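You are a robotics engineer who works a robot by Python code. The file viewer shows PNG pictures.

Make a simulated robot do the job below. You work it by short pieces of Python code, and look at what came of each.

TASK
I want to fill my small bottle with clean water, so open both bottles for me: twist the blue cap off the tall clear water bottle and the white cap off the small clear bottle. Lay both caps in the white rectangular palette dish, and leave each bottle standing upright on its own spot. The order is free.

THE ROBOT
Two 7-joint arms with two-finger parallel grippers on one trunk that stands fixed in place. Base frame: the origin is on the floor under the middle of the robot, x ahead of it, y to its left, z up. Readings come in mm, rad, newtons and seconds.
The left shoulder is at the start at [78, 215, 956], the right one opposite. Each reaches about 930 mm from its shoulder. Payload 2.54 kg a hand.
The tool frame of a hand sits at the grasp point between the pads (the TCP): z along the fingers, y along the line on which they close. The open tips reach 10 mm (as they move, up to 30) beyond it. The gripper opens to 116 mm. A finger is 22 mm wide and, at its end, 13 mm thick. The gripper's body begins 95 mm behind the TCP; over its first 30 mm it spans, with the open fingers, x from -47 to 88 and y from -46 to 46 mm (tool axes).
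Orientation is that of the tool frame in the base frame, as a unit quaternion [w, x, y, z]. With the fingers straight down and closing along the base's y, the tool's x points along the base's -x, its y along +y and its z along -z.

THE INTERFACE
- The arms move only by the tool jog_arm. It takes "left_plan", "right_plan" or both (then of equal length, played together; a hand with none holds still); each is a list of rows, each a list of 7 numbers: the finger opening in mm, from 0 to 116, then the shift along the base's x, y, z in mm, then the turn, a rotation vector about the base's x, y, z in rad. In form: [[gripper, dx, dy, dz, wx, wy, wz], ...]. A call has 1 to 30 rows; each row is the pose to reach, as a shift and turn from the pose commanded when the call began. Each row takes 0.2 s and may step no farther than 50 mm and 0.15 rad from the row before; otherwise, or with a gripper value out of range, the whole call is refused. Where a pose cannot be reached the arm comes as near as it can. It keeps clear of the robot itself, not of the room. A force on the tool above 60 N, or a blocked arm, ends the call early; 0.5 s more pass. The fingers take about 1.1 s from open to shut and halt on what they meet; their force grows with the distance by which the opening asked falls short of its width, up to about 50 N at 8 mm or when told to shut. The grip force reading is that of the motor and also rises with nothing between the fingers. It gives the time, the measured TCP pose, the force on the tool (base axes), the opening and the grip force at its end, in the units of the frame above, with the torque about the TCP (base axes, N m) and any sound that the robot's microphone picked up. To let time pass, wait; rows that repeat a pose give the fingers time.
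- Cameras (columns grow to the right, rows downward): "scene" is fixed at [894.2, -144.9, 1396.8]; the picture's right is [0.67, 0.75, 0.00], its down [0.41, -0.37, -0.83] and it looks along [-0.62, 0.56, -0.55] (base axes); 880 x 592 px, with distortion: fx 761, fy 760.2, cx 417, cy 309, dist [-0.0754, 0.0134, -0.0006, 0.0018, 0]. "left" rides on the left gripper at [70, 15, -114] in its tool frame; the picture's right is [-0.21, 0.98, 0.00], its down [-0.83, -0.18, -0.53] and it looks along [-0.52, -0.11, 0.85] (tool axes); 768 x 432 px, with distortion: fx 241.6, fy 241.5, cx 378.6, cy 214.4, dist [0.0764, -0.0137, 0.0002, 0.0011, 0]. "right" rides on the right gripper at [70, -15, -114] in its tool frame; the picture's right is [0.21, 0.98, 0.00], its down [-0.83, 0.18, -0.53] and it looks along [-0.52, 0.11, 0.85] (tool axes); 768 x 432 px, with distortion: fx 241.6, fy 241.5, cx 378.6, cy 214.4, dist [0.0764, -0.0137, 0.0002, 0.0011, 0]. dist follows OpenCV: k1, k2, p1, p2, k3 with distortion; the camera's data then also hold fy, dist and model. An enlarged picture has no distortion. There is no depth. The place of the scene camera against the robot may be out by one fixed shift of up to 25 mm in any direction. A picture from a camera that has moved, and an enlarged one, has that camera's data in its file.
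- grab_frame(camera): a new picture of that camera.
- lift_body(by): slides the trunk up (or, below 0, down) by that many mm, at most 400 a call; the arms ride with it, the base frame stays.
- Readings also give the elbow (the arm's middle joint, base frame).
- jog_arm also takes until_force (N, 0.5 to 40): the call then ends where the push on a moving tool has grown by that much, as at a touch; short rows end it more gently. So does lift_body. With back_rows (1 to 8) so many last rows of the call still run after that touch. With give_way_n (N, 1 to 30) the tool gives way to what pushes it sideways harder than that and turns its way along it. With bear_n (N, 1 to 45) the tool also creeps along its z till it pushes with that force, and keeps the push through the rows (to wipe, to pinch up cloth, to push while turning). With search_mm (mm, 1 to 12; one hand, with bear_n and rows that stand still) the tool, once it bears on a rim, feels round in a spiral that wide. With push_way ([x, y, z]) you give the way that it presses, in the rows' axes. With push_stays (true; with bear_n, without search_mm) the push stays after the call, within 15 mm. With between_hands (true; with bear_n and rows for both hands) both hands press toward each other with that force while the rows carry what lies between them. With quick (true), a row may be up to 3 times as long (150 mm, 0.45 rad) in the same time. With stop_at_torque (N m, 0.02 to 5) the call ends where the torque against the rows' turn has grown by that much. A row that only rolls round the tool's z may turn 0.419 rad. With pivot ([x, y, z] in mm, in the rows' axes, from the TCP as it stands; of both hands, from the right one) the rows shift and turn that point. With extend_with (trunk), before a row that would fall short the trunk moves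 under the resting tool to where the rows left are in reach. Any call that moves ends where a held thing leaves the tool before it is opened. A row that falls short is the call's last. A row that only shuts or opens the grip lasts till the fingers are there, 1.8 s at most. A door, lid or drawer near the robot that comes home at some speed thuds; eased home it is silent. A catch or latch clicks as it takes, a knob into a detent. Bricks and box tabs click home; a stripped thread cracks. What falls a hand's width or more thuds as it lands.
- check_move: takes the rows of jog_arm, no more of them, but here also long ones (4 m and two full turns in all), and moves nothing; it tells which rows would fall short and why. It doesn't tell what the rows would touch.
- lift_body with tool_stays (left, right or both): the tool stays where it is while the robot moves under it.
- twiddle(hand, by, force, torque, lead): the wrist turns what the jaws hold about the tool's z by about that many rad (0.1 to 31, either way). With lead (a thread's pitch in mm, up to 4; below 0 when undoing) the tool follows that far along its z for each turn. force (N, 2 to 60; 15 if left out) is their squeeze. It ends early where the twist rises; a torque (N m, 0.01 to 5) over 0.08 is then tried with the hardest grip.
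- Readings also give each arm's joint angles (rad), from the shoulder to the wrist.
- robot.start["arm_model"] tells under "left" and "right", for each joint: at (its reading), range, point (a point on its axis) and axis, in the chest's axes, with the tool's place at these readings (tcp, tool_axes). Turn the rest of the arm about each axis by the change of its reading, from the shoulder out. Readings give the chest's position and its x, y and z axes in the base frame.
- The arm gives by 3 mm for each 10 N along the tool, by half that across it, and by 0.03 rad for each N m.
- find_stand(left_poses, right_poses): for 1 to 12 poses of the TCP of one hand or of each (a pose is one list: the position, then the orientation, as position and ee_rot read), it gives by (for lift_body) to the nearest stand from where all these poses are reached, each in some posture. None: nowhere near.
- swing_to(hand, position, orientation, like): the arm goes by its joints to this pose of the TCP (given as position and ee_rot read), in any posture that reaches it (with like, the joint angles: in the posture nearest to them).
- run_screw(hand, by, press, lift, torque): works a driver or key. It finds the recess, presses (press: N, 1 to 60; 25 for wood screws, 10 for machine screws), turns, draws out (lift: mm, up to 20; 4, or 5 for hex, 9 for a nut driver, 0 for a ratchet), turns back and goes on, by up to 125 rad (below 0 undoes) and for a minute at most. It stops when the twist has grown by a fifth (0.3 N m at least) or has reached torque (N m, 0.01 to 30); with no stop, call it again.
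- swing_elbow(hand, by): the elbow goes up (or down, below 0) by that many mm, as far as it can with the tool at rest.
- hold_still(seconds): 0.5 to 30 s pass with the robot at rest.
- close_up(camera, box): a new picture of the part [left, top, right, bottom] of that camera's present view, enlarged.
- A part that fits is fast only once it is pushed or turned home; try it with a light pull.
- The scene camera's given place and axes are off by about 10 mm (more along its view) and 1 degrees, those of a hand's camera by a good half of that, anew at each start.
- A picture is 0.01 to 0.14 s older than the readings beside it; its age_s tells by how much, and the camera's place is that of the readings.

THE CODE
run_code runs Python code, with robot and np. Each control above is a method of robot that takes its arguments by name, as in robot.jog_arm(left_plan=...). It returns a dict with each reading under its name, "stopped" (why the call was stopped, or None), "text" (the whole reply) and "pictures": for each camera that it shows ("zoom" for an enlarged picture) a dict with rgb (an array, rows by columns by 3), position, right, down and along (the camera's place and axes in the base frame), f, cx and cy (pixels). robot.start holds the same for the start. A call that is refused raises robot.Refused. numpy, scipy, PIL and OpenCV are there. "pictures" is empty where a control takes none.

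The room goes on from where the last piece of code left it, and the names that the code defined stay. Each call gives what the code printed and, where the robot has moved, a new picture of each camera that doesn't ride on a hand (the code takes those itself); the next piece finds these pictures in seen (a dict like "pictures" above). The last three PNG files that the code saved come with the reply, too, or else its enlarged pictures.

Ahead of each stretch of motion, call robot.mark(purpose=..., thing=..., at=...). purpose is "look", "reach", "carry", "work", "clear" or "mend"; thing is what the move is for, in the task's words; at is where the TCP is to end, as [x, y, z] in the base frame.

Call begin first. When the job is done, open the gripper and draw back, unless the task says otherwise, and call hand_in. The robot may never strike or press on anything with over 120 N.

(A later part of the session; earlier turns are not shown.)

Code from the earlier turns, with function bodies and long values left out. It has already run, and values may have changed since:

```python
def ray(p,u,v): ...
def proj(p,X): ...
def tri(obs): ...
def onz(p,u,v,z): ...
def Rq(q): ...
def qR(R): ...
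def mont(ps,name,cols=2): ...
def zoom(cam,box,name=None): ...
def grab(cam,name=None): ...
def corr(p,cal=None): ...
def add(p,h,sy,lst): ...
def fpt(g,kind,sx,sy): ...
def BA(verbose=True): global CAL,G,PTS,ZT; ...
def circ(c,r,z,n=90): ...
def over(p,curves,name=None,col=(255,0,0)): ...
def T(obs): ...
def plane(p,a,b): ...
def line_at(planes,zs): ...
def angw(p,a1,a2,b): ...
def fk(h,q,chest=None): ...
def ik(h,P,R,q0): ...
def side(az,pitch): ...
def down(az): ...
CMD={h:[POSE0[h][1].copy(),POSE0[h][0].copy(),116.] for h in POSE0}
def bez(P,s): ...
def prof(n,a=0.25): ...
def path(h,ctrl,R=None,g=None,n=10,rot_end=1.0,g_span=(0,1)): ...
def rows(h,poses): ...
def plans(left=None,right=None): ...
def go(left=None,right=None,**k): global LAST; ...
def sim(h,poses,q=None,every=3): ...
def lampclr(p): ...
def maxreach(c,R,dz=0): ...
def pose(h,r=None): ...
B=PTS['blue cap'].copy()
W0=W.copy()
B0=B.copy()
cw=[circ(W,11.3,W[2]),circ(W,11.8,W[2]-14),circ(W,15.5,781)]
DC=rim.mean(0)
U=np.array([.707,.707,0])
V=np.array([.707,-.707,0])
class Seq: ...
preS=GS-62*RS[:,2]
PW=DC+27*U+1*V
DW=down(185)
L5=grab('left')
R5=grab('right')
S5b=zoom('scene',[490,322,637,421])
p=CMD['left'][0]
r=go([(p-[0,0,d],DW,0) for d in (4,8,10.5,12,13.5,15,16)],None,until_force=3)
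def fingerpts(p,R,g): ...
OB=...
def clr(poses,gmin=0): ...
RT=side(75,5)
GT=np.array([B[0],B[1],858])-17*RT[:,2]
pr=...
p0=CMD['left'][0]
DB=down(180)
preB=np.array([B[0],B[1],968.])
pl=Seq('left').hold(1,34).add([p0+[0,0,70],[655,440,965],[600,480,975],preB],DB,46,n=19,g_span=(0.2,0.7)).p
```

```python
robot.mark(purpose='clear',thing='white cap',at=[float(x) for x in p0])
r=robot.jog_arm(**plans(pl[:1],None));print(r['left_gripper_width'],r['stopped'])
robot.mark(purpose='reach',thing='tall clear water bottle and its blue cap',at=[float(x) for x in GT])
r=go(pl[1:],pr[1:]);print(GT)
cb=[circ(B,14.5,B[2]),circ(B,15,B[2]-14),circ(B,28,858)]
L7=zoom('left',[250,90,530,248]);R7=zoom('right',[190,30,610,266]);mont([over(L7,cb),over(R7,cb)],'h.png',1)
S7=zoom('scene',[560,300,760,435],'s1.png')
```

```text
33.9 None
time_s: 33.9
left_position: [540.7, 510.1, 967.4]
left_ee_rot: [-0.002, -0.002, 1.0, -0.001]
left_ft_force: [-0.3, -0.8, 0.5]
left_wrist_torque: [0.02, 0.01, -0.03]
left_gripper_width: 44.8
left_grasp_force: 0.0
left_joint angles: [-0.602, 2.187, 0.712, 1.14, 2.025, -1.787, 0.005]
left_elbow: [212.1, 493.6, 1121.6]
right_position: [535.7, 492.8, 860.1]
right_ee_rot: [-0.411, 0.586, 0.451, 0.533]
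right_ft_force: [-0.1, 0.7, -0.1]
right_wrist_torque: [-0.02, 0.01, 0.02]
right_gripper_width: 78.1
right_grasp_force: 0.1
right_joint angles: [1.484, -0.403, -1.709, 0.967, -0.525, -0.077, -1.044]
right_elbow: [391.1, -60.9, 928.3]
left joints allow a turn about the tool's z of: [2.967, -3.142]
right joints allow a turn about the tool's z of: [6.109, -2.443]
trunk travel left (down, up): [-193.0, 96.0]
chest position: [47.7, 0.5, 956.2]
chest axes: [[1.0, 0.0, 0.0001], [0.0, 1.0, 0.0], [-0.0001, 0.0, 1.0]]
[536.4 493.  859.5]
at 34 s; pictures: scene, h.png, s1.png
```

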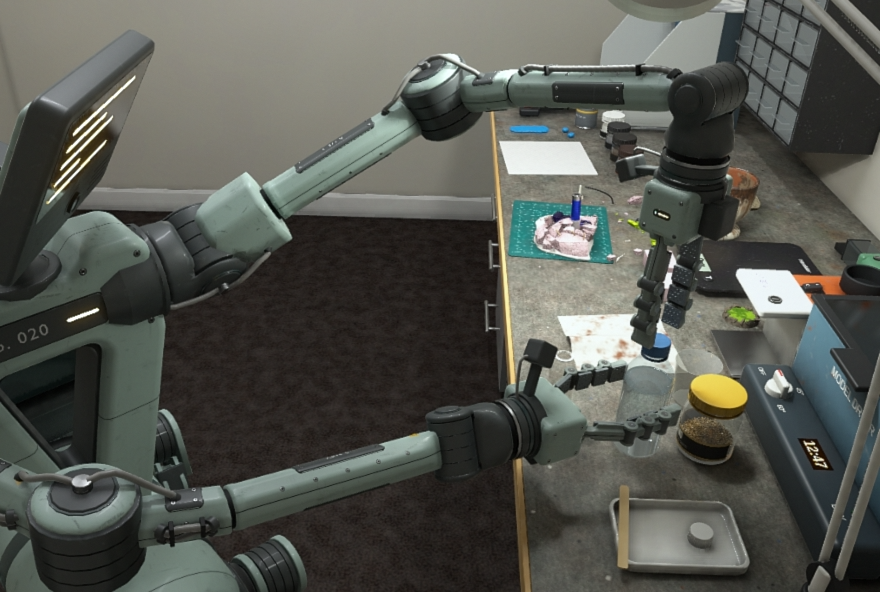

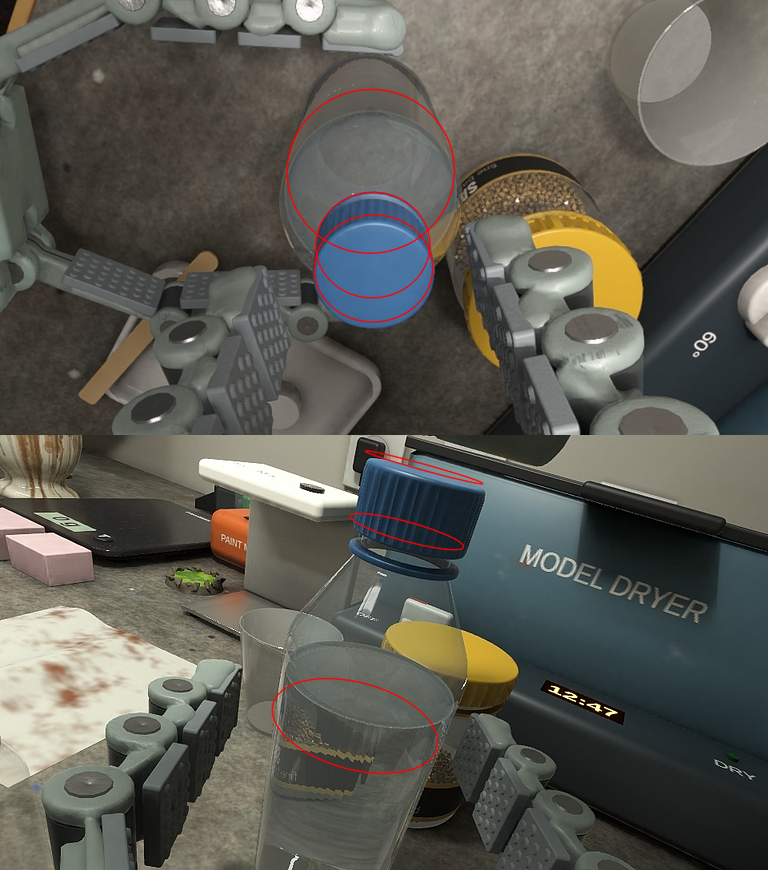

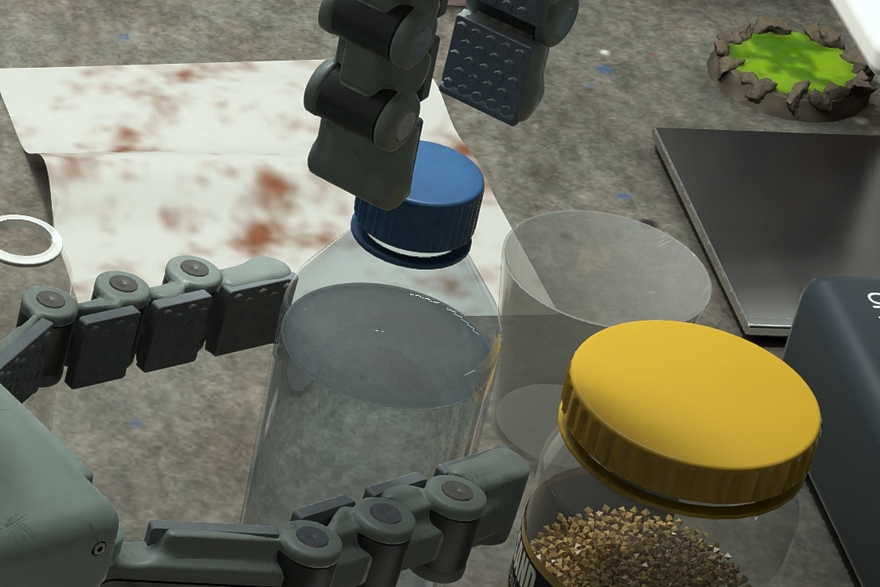

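```python
CMD['right'][0]=np.array(r['right_position'])
GT=np.array([536.6,492.6,860.1])
robot.mark(purpose='reach',thing='tall clear water bottle',at=[float(x) for x in GT])
r=go(None,[(GT,RT,66),(GT,RT,58),(GT,RT,48.5),(GT,RT,48.5)])
L8=zoom('left',[300,120,513,240]);R8=zoom('right',[190,30,610,266]);mont([over(L8,cb),over(R8,cb)],'h.png',1)
S8=zoom('scene',[590,310,737,409]);over(S8,cb,'s1.png');
```

```text
time_s: 35.6
left_position: [541.0, 509.7, 967.4]
left_ee_rot: [-0.002, -0.001, 1.0, -0.001]
left_ft_force: [0.5, 0.2, -0.5]
left_mean force: [0.0, -0.05, -0.21]
left_wrist_torque: [0.0, 0.02, -0.01]
left_gripper_width: 45.5
left_grasp_force: 0.0
left_joint angles: [-0.602, 2.189, 0.712, 1.138, 2.025, -1.787, 0.005]
left_elbow: [212.5, 493.7, 1124.7]
right_position: [535.9, 492.7, 860.0]
right_ee_rot: [-0.411, 0.586, 0.451, 0.534]
right_ft_force: [0.4, 0.3, 1.0]
right_mean force: [0.42, -0.02, 1.0]
right_wrist_torque: [-0.02, 0.01, 0.0]
right_gripper_width: 55.4
right_grasp_force: 38.5
right_joint angles: [1.484, -0.401, -1.709, 0.969, -0.527, -0.077, -1.044]
right_elbow: [391.1, -60.9, 928.3]
right joints allow a turn about the tool's z of: [6.109, -2.443]
trunk travel left (down, up): [-193.0, 96.0]
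chest position: [47.8, 0.5, 956.1]
chest axes: [[1.0, 0.0, 0.0], [0.0, 1.0, 0.0], [0.0, 0.0, 1.0]]
at 36 s; pictures: scene, h.png, s1.png
```

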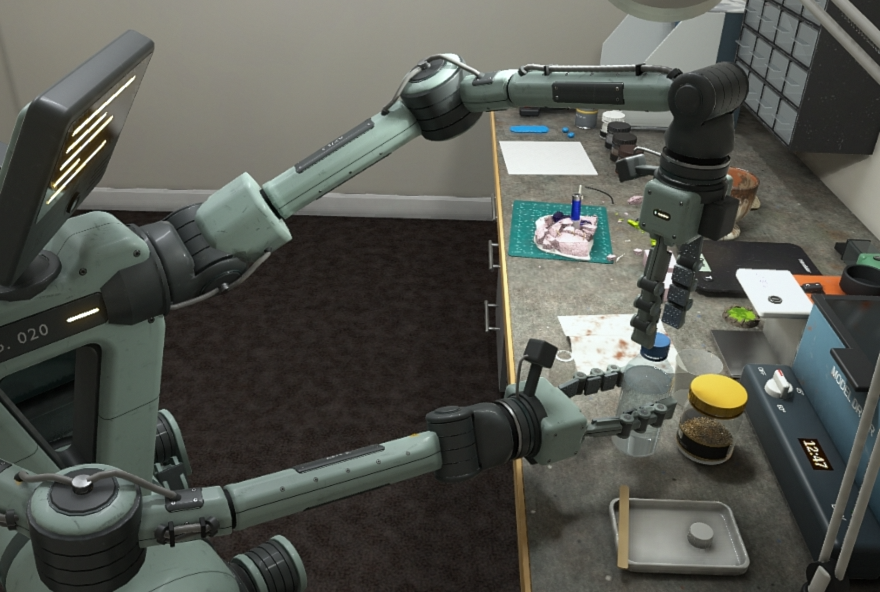

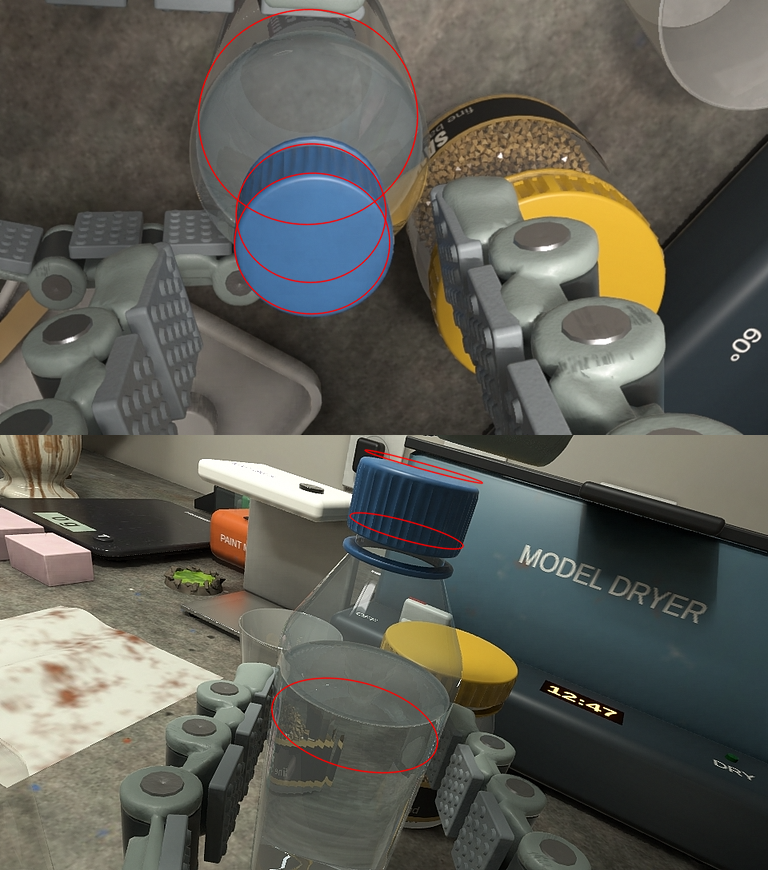

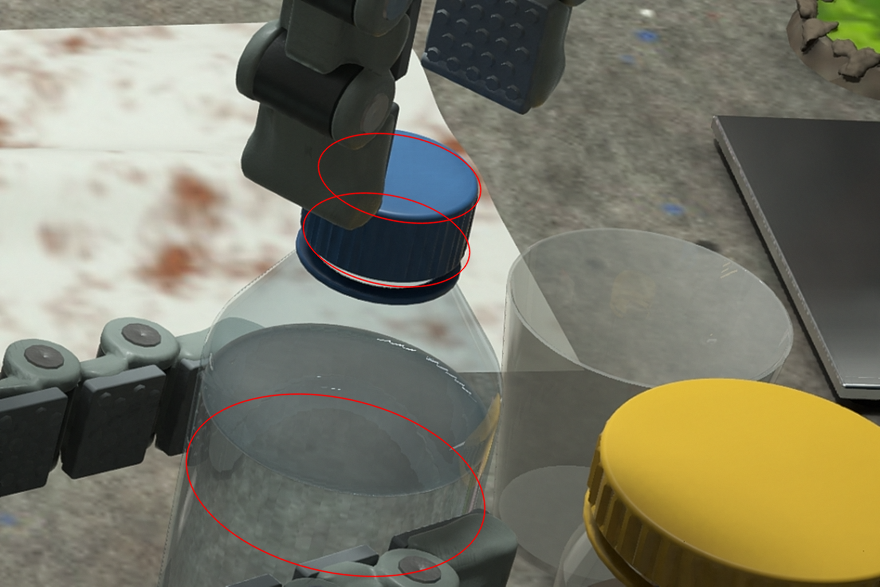

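```python
CMD['left'][0]=np.array(r['left_position'])
gB=np.array([540.4,509.5,946.8])
robot.mark(purpose='reach',thing='blue cap',at=[float(x) for x in gB])
r=go(path('left',[gB],DB,40,n=3),None)
if not r['stopped'] and np.linalg.norm(np.array(r['left_position'])-gB)<2.5:
    robot.mark(purpose='work',thing='blue cap',at=[float(x) for x in gB+[0,0,6]])
    r=robot.twiddle(hand='left',by=-9,force=30,torque=1.5,lead=-3);LAST=r;print(r['text'])
L9=zoom('left',[300,120,513,240]);R9=zoom('right',[190,0,610,236]);mont([L9,R9],'h.png',1)
S9=zoom('scene',[590,300,737,399],'s1.png')
```

```text
time_s: 36.6
left_position: [541.4, 509.5, 945.9]
left_ee_rot: [-0.002, -0.001, 1.0, -0.001]
left_ft_force: [-0.6, -0.1, 0.2]
left_wrist_torque: [0.01, 0.01, 0.0]
left_gripper_width: 40.0
left_grasp_force: 0.0
left_joint angles: [-0.611, 2.157, 0.7, 1.19, 2.011, -1.747, 0.024]
left_elbow: [209.4, 497.4, 1116.0]
right_position: [535.9, 492.7, 860.0]
right_ee_rot: [-0.411, 0.586, 0.45, 0.534]
right_ft_force: [-0.2, 0.0, 0.7]
right_wrist_torque: [0.0, 0.0, -0.02]
right_gripper_width: 55.4
right_grasp_force: 30.7
right_joint angles: [1.484, -0.401, -1.709, 0.969, -0.527, -0.077, -1.044]
right_elbow: [391.1, -60.9, 928.3]
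left joints allow a turn about the tool's z of: [2.967, -3.142]
trunk travel left (down, up): [-193.0, 96.0]
chest position: [47.8, 0.5, 956.2]
chest axes: [[1.0, 0.0, 0.0001], [0.0, 1.0, -0.0001], [-0.0001, 0.0001, 1.0]]
time_s: 50.1
left_position: [540.1, 510.3, 953.4]
left_ee_rot: [0.001, 0.986, -0.169, 0.002]
left_ft_force: [-0.5, -0.1, 0.0]
left_wrist_torque: [0.03, -0.01, -0.02]
left_gripper_width: 29.0
left_grasp_force: 49.9
left_joint angles: [-0.466, 2.314, 0.328, 1.175, 2.271, -1.606, 2.719]
left_elbow: [204.0, 467.3, 1164.6]
right_position: [535.8, 492.7, 860.0]
right_ee_rot: [-0.411, 0.586, 0.45, 0.534]
right_ft_force: [-0.6, 0.2, 0.6]
right_wrist_torque: [0.02, 0.01, 0.0]
right_gripper_width: 55.4
right_grasp_force: 30.9
right_joint angles: [1.484, -0.401, -1.709, 0.969, -0.527, -0.077, -1.044]
right_elbow: [391.1, -60.9, 928.3]
trunk travel left (down, up): [-193.0, 96.0]
chest position: [47.8, 0.5, 956.2]
chest axes: [[1.0, 0.0, 0.0], [0.0, 1.0, 0.0], [0.0, 0.0, 1.0]]
fingers rolled: -5.934
strokes: 3
stopped: it has come off its thread and is still held
at 50 s; pictures: scene, h.png, s1.png
```

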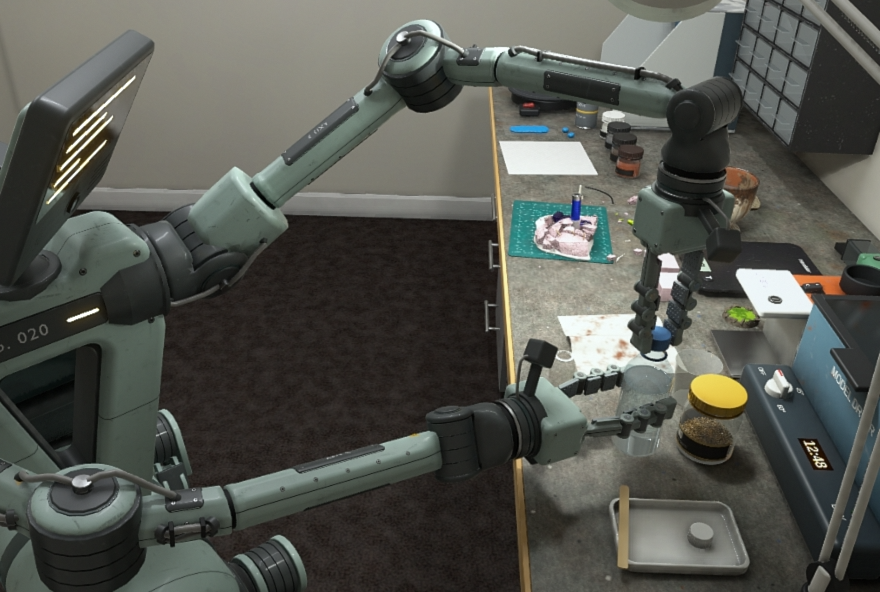

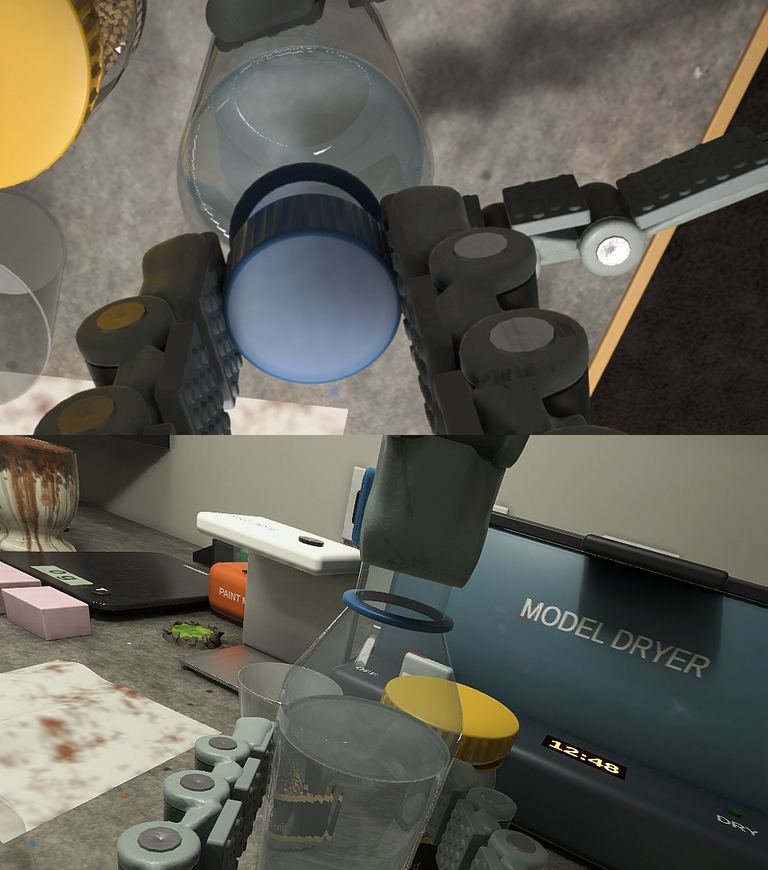

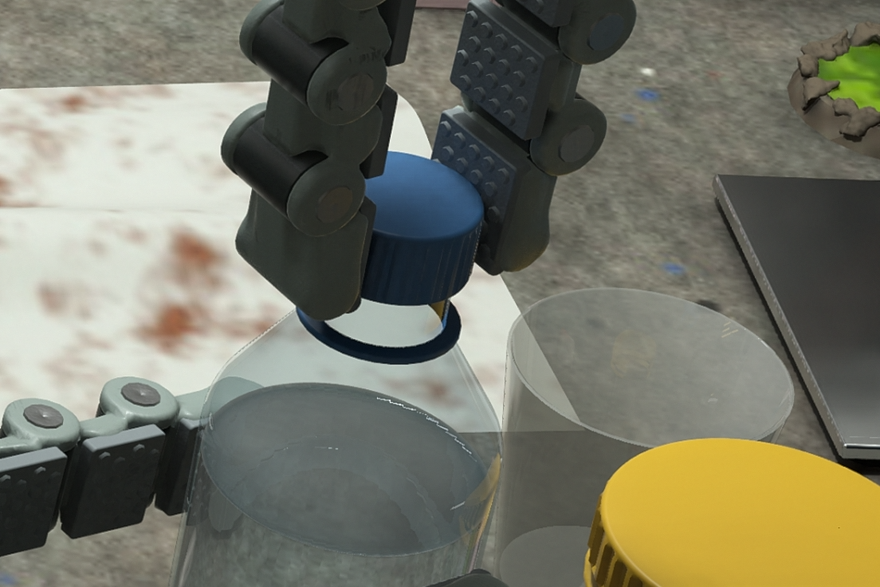

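```python
CMD['left']=[np.array(r['left_position']),Rq(r['left_ee_rot']),0.]
CMD['right'][0]=np.array(r['right_position'])
p0=CMD['left'][0];g0r=CMD['right'][0]
PB=DC-15*U+0*V;DP=down(195);print(PB)
SD=zoom('scene',[590,460,790,592])
def rect(s,w=19.5):
    return np.array([[x,s*y,0] for x,y in((-11,w),(11,w),(11,w+14),(-11,w+14),(-11,w))])@DP.T+[PB[0],PB[1],784]
over(SD,[circ(PB,15,783.5),rect(1),rect(-1)],'s1.png')
pl=path('left',[p0+[0,0,22],p0+[0,0,26],[590,470,985],[PB[0],PB[1]+10,970],[PB[0],PB[1],900],[PB[0],PB[1],824]],DP,0,n=24)
pr=Seq('right').hold(4).hold(1,54).hold(1,60).hold(1,68).hold(1,76).add([g0r-80*RT[:,2],g0r-130*RT[:,2],[450,320,885]],n=13).hold(3).p
for (p,R,g),(p2,_,_) in zip(pl,pr): print(p,round(np.degrees(np.arctan2(R[1,0],R[0,0]))),round(np.hypot(*(p-p0)[:2]),1),p2)
print(clr(pr,56));print(clr(pl,30))
print([int(np.min(np.linalg.norm(fingerpts(a[0],a[1],30)[:,None]-fingerpts(b[0],b[1],max(56,b[2]))[None],axis=2))) for a,b in zip(pl,pr)])
print(robot.check_move(**plans(pl,pr))['text'])
```

```text
[644.5 404.3 793.5]
[540.1 510.3 954.6] -20 0.0 [535.8 492.7 860. ]
[540.2 510.3 958.3] -22 0.1 [535.8 492.7 860. ]
[541.  509.6 964.3] -26 1.1 [535.8 492.7 860. ]
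[545.1 506.1 970.6] -30 6.6 [535.8 492.7 860. ]
[552.9 499.3 974. ] -36 16.9 [535.8 492.7 860. ]
[562.9 490.4 975. ] -44 30.3 [535.8 492.7 860. ]
[573.6 480.6 973.9] -52 44.8 [535.8 492.7 860. ]
[584.1 470.8 971.3] -60 59.1 [535.8 492.7 860. ]
[594.2 461.1 967.1] -68 73.1 [535.  489.7 860.3]
[603.7 451.7 961.3] -76 86.5 [532.6 480.6 861.1]
[612.6 442.7 954. ] -84 99.1 [528.5 465.6 862.5]
[620.5 434.4 945.1] -92 110.6 [523.  446.4 864.3]
[627.3 426.9 934.6] -100 120.7 [516.9 427.1 866.2]
[632.9 420.5 922.7] -108 129.1 [510.1 408.1 868.4]
[637.2 415.4 909.8] -117 135.8 [502.1 389.6 870.8]
[640.3 411.3 896.1] -125 140.8 [492.7 371.9 873.5]
[642.4 408.4 882. ] -133 144.4 [481.7 355.1 876.5]
[643.6 406.4 867.6] -141 146.7 [469.3 339.6 879.9]
[644.2 405.2 854.3] -148 147.9 [458.9 328.4 882.7]
[644.5 404.7 843.4] -154 148.5 [452.2 322.1 884.4]
[644.5 404.4 834.9] -159 148.7 [450. 320. 885.]
[644.5 404.4 828.8] -162 148.8 [450. 320. 885.]
[644.5 404.3 825.2] -164 148.8 [450. 320. 885.]
[644.5 404.3 824. ] -165 148.8 [450. 320. 885.]
{'small': [39, 39, 39, 39, 39, 37, 33, 29, 29, 29, 29, 34, 42, 52, 64, 79, 94, 109, 121, 129, 131, 131, 131, 131], 'tall': [0, 0, 0, 0, 0, 1, 5, 9, 9, 9, 14, 26, 42, 59, 76, 94, 112, 129, 142, 150, 152, 152, 152, 152], 'jar': [23, 23, 23, 23, 23, 23, 25, 26, 29, 39, 54, 74, 95, 115, 135, 155, 174, 193, 207, 215, 218, 218, 218, 218]}
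{'small': [95, 96, 100, 106, 113, 120, 128, 135, 142, 149, 156, 162, 167, 172, 174, 175, 177, 179, 182, 184, 186, 187, 188, 188], 'tall': [0, 0, 4, 11, 14, 16, 21, 29, 37, 45, 53, 57, 62, 64, 67, 72, 77, 78, 78, 79, 79, 80, 80, 80], 'jar': [62, 66, 72, 78, 82, 83, 83, 84, 88, 93, 97, 97, 95, 93, 93, 91, 89, 90, 91, 92, 93, 94, 94, 94]}
[53, 56, 62, 68, 70, 70, 68, 65, 61, 55, 47, 39, 33, 37, 47, 65, 89, 113, 131, 140, 142, 141, 140, 139]
every row is in reach
at 50 s; pictures: scene, s1.png
```

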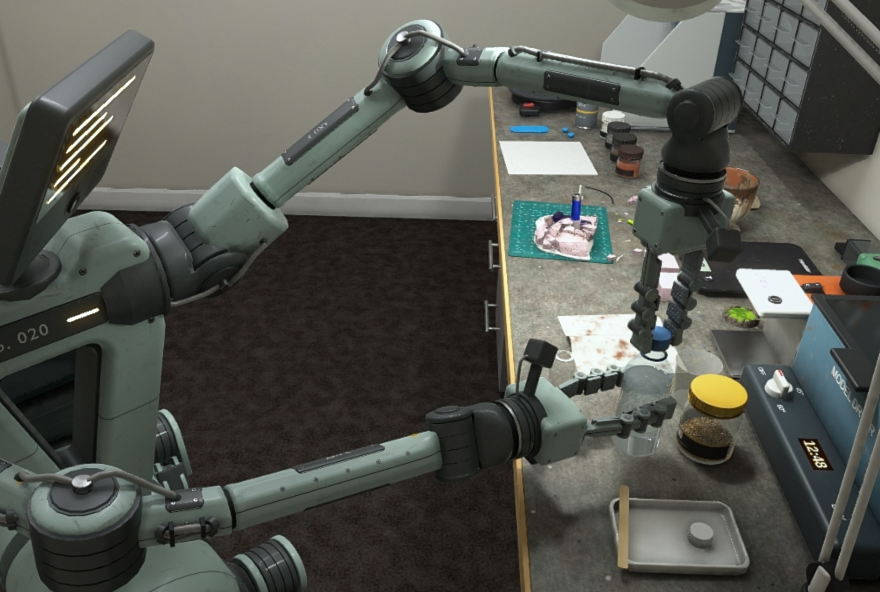

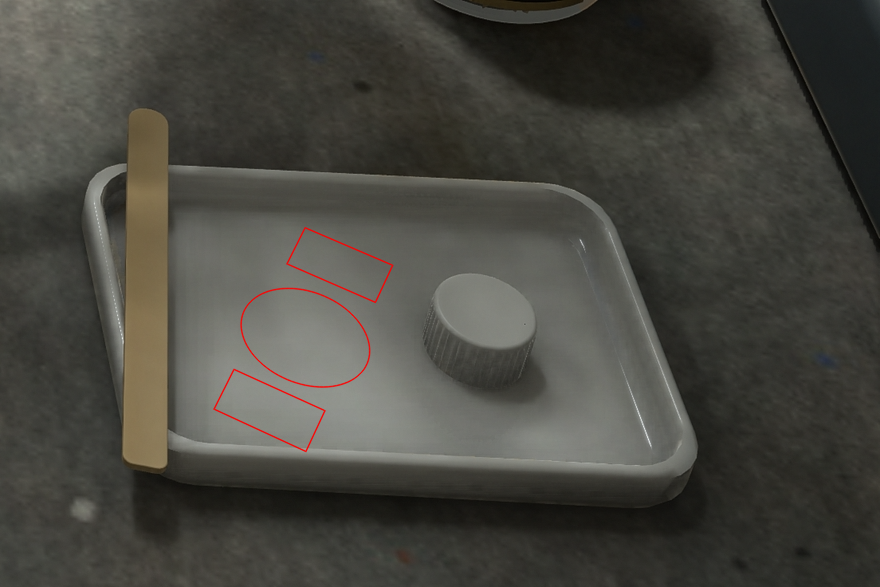

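```python
PB=DC-14.5*U+1*V
pl=path('left',[p0+[0,0,24],p0+[0,0,28],p0+[0,0,28],[595,465,985],[PB[0],PB[1]+10,970],[PB[0],PB[1],900],[PB[0],PB[1],826]],DP,0,n=24)
robot.mark(purpose='carry',thing='blue cap',at=[float(PB[0]),float(PB[1]),813.5])
r=go(pl,pr)
L10=zoom('left',[200,40,560,280]);R10=grab('right');mont([L10,R10],'h.png',1)
S10=zoom('scene',[590,440,790,592],'s1.png')
```

```text
time_s: 55.2
left_position: [646.1, 405.0, 826.3]
left_ee_rot: [0.0, -0.13, 0.992, -0.001]
left_ft_force: [-0.4, 0.3, 0.0]
left_wrist_torque: [0.01, -0.03, -0.02]
left_gripper_width: 29.0
left_grasp_force: 49.8
left_joint angles: [-0.99, 2.398, 0.78, 1.105, 2.108, -1.454, 0.422]
left_elbow: [307.5, 445.4, 1093.6]
right_position: [450.0, 322.4, 884.0]
right_ee_rot: [-0.41, 0.587, 0.45, 0.534]
right_ft_force: [-0.8, 0.1, -0.6]
right_wrist_torque: [0.02, -0.01, 0.02]
right_gripper_width: 75.5
right_grasp_force: 0.0
right_joint angles: [1.737, 0.091, -1.862, 1.868, -0.344, -0.475, -1.056]
right_elbow: [422.2, -229.4, 1007.3]
left joints allow a turn about the tool's z of: [3.491, -2.618]
right joints allow a turn about the tool's z of: [6.283, -2.269]
trunk travel left (down, up): [-193.0, 96.0]
chest position: [47.8, 0.5, 956.2]
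chest axes: [[1.0, 0.0, 0.0], [0.0, 1.0, 0.0], [0.0, 0.0, 1.0]]
at 55 s; pictures: scene, h.png, s1.png
```

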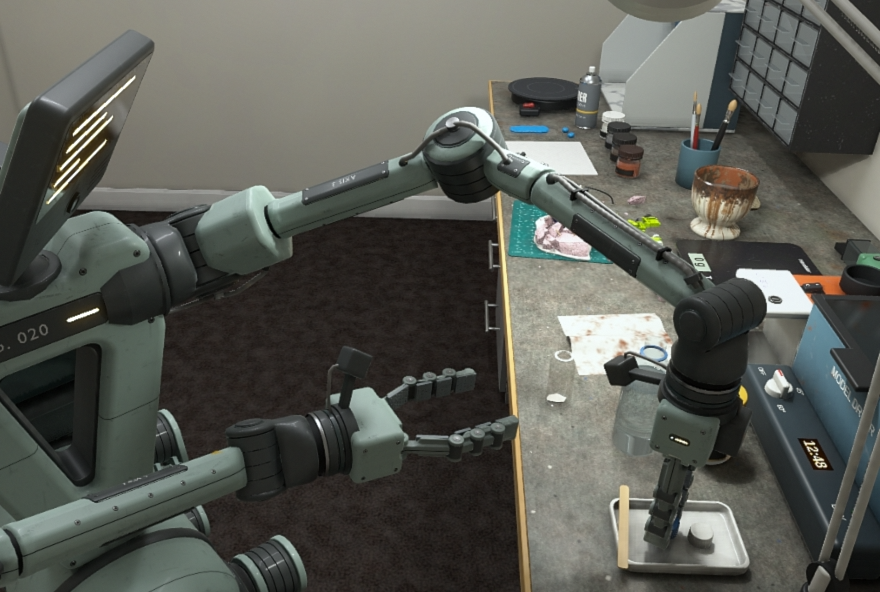

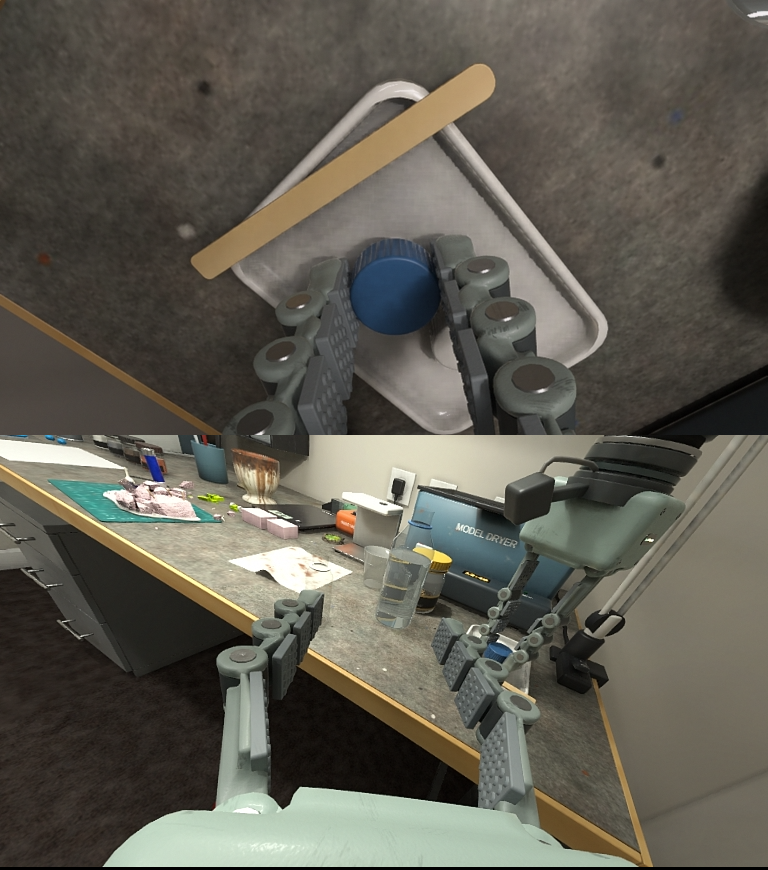

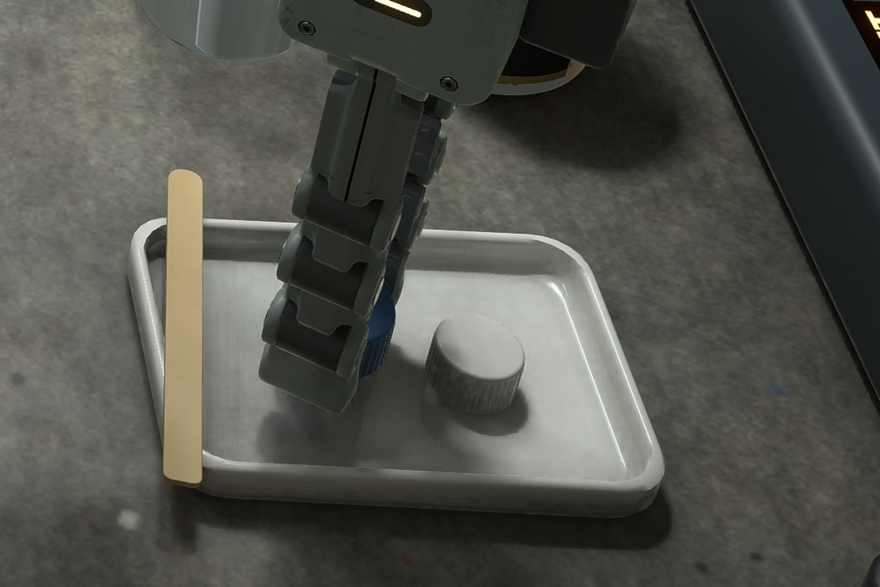

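```python
p=CMD['left'][0].copy()
r=go([(p-[0,0,d],DP,0) for d in (4,8,10.5,12,13.5,15,16.5)],None,until_force=3)
if r['left_position'][2]<816:
    p=CMD['left'][0].copy();end=np.array([590,350,975.])
    pl=Seq('left').hold(1,37).add([p+[0,0,70],p+[0,0,130],end],DP,70,n=10,g_span=(0.3,1)).p
    print(robot.check_move(**plans(pl,None))['text'])
    robot.mark(purpose='clear',thing='blue cap',at=[float(x) for x in end])
    r=go(pl,None)
L11=grab('left');R11=zoom('right',[260,50,560,220]);mont([L11,R11],'h.png',1)
S11=zoom('scene',[480,300,880,592],'s1.png')
```

```text
time_s: 57.1
left_position: [645.9, 405.1, 813.3]
left_ee_rot: [0.0, -0.131, 0.991, -0.001]
left_ft_force: [-1.0, -0.4, 0.5]
left_wrist_torque: [-0.02, 0.0, 0.0]
left_gripper_width: 29.0
left_grasp_force: 50.0
left_joint angles: [-1.005, 2.393, 0.777, 1.119, 2.105, -1.429, 0.429]
left_elbow: [310.5, 443.9, 1085.8]
right_position: [449.9, 322.4, 884.0]
right_ee_rot: [-0.41, 0.586, 0.45, 0.534]
right_ft_force: [0.5, -0.2, -0.6]
right_wrist_torque: [0.02, 0.0, 0.02]
right_gripper_width: 75.5
right_grasp_force: 0.1
right_joint angles: [1.737, 0.091, -1.862, 1.868, -0.344, -0.475, -1.056]
right_elbow: [422.2, -229.4, 1007.3]
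left joints allow a turn about the tool's z of: [3.491, -2.618]
trunk travel left (down, up): [-193.0, 96.0]
chest position: [47.8, 0.5, 956.1]
chest axes: [[1.0, 0.0, 0.0001], [0.0, 1.0, 0.0], [-0.0001, 0.0, 1.0]]
stopped in row 7 (left hand): the force on the tool changed by as much as was asked; the commanded pose now lies on the row's line, as far along as the tool got
every row is in reach
time_s: 60.2
left_position: [589.6, 348.7, 974.8]
left_ee_rot: [0.003, -0.132, 0.991, 0.002]
left_ft_force: [0.1, 0.4, -0.5]
left_wrist_torque: [-0.02, 0.01, 0.03]
left_gripper_width: 68.6
left_grasp_force: 0.0
left_joint angles: [-0.698, 2.426, 0.819, 1.232, 2.175, -1.691, 0.571]
left_elbow: [266.8, 433.2, 1157.1]
right_position: [450.0, 322.2, 884.0]
right_ee_rot: [-0.41, 0.586, 0.45, 0.534]
right_ft_force: [-0.5, 0.2, -0.7]
right_wrist_torque: [0.03, -0.02, 0.02]
right_gripper_width: 75.5
right_grasp_force: 0.1
right_joint angles: [1.737, 0.091, -1.862, 1.868, -0.344, -0.475, -1.056]
right_elbow: [422.7, -225.7, 1008.1]
left joints allow a turn about the tool's z of: [3.665, -2.443]
trunk travel left (down, up): [-193.0, 96.0]
chest position: [47.8, 0.5, 956.2]
chest axes: [[1.0, 0.0, 0.0], [0.0, 1.0, 0.0001], [0.0, -0.0001, 1.0]]
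at 60 s; pictures: scene, h.png, s1.png
```

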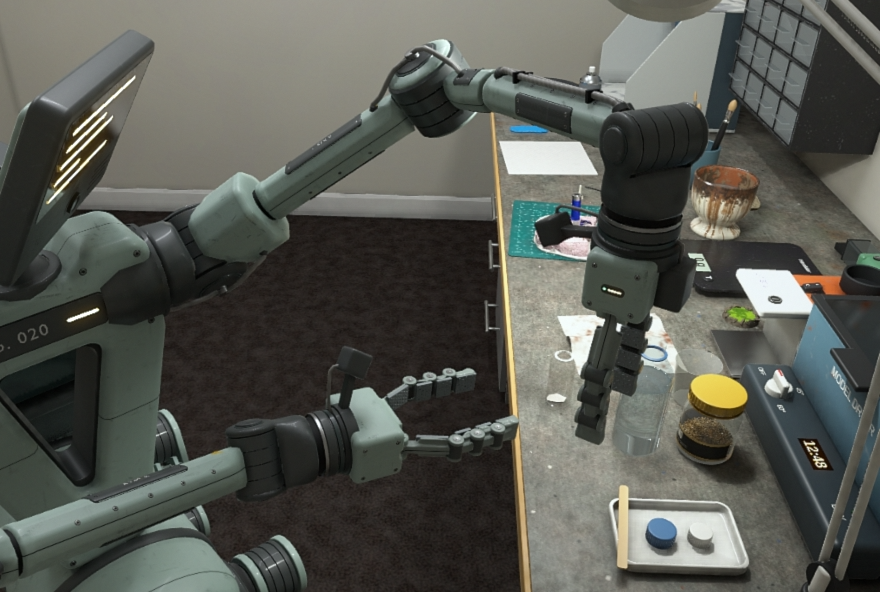

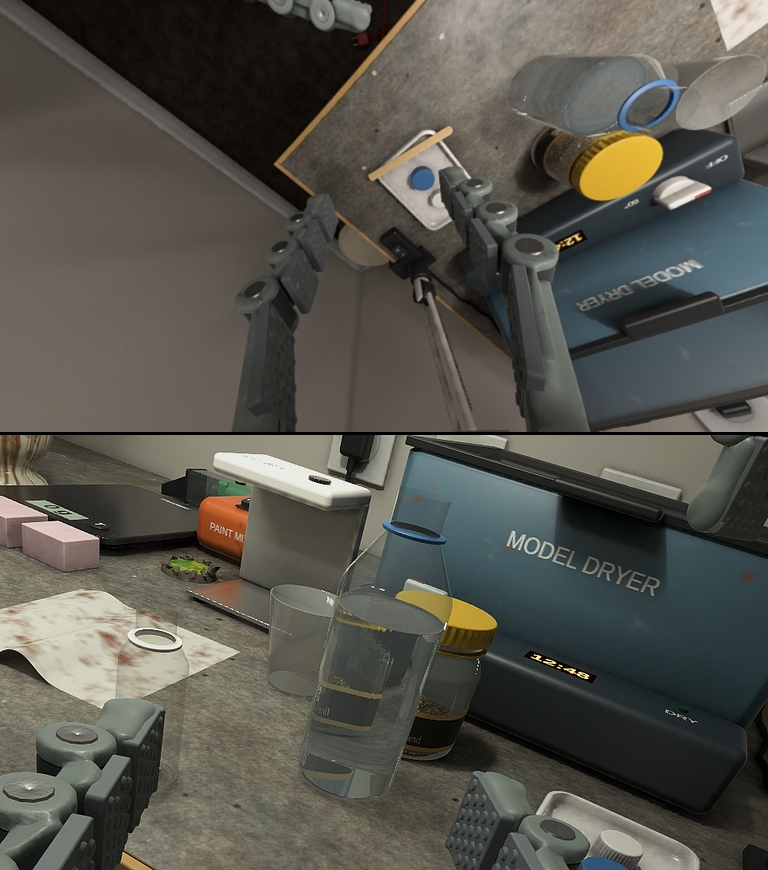

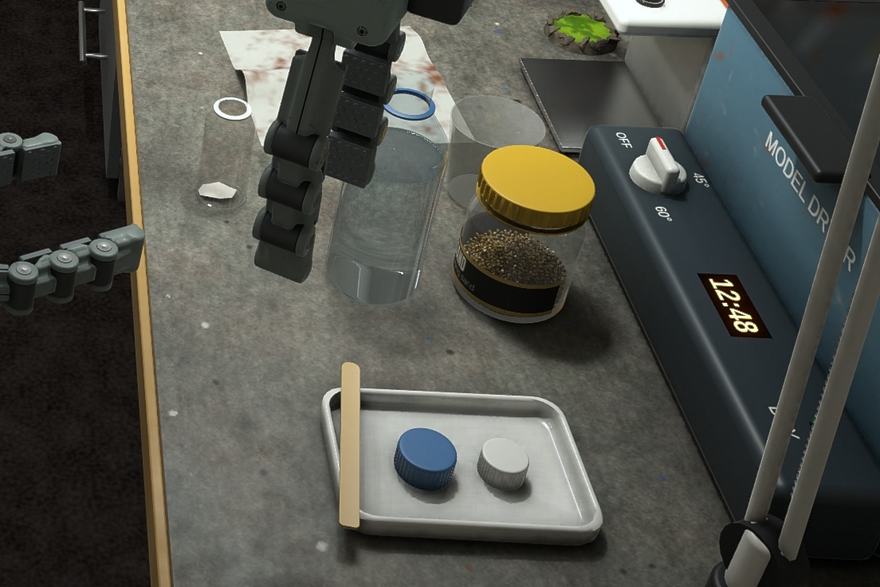

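```python
E=zoom('scene',[520,300,800,490])
over(E,[circ(W0,16,781),circ(W0,12,850.5),circ(B0,28,782),circ(B0,15,911)],'s1.png')
print('tall ring',T([(S11,410,104),(R11,415,98)])[0],B0,'small ring',T([(S11,232.5,108),(R11,155,205)])[0],W0)
```

```text
tall ring [540.9 510.6 910.6] [540.8 509.3 929.9] small ring [428.2 502.6 849.6] [430.  501.6 868.4]
at 60 s; pictures: s1.png
```

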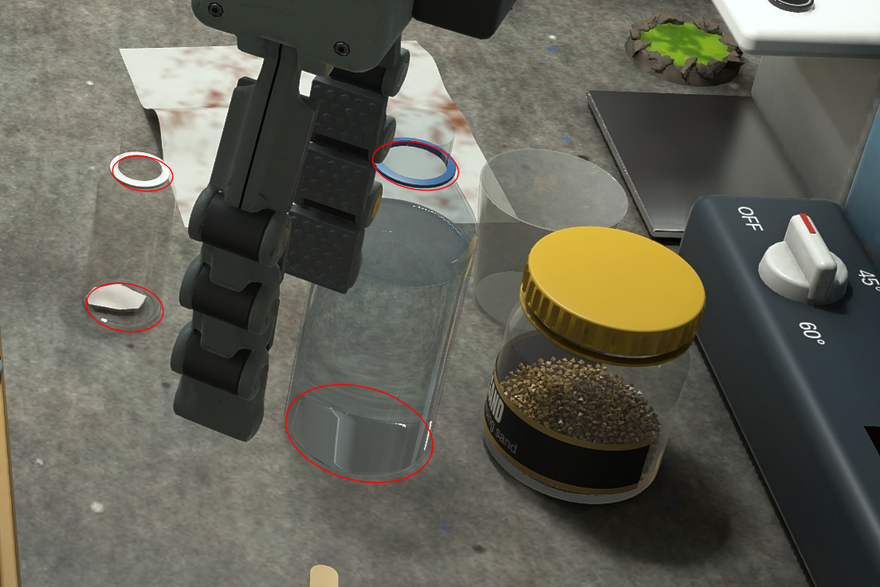

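Request:
hand_in()

```text
Handed in.
```

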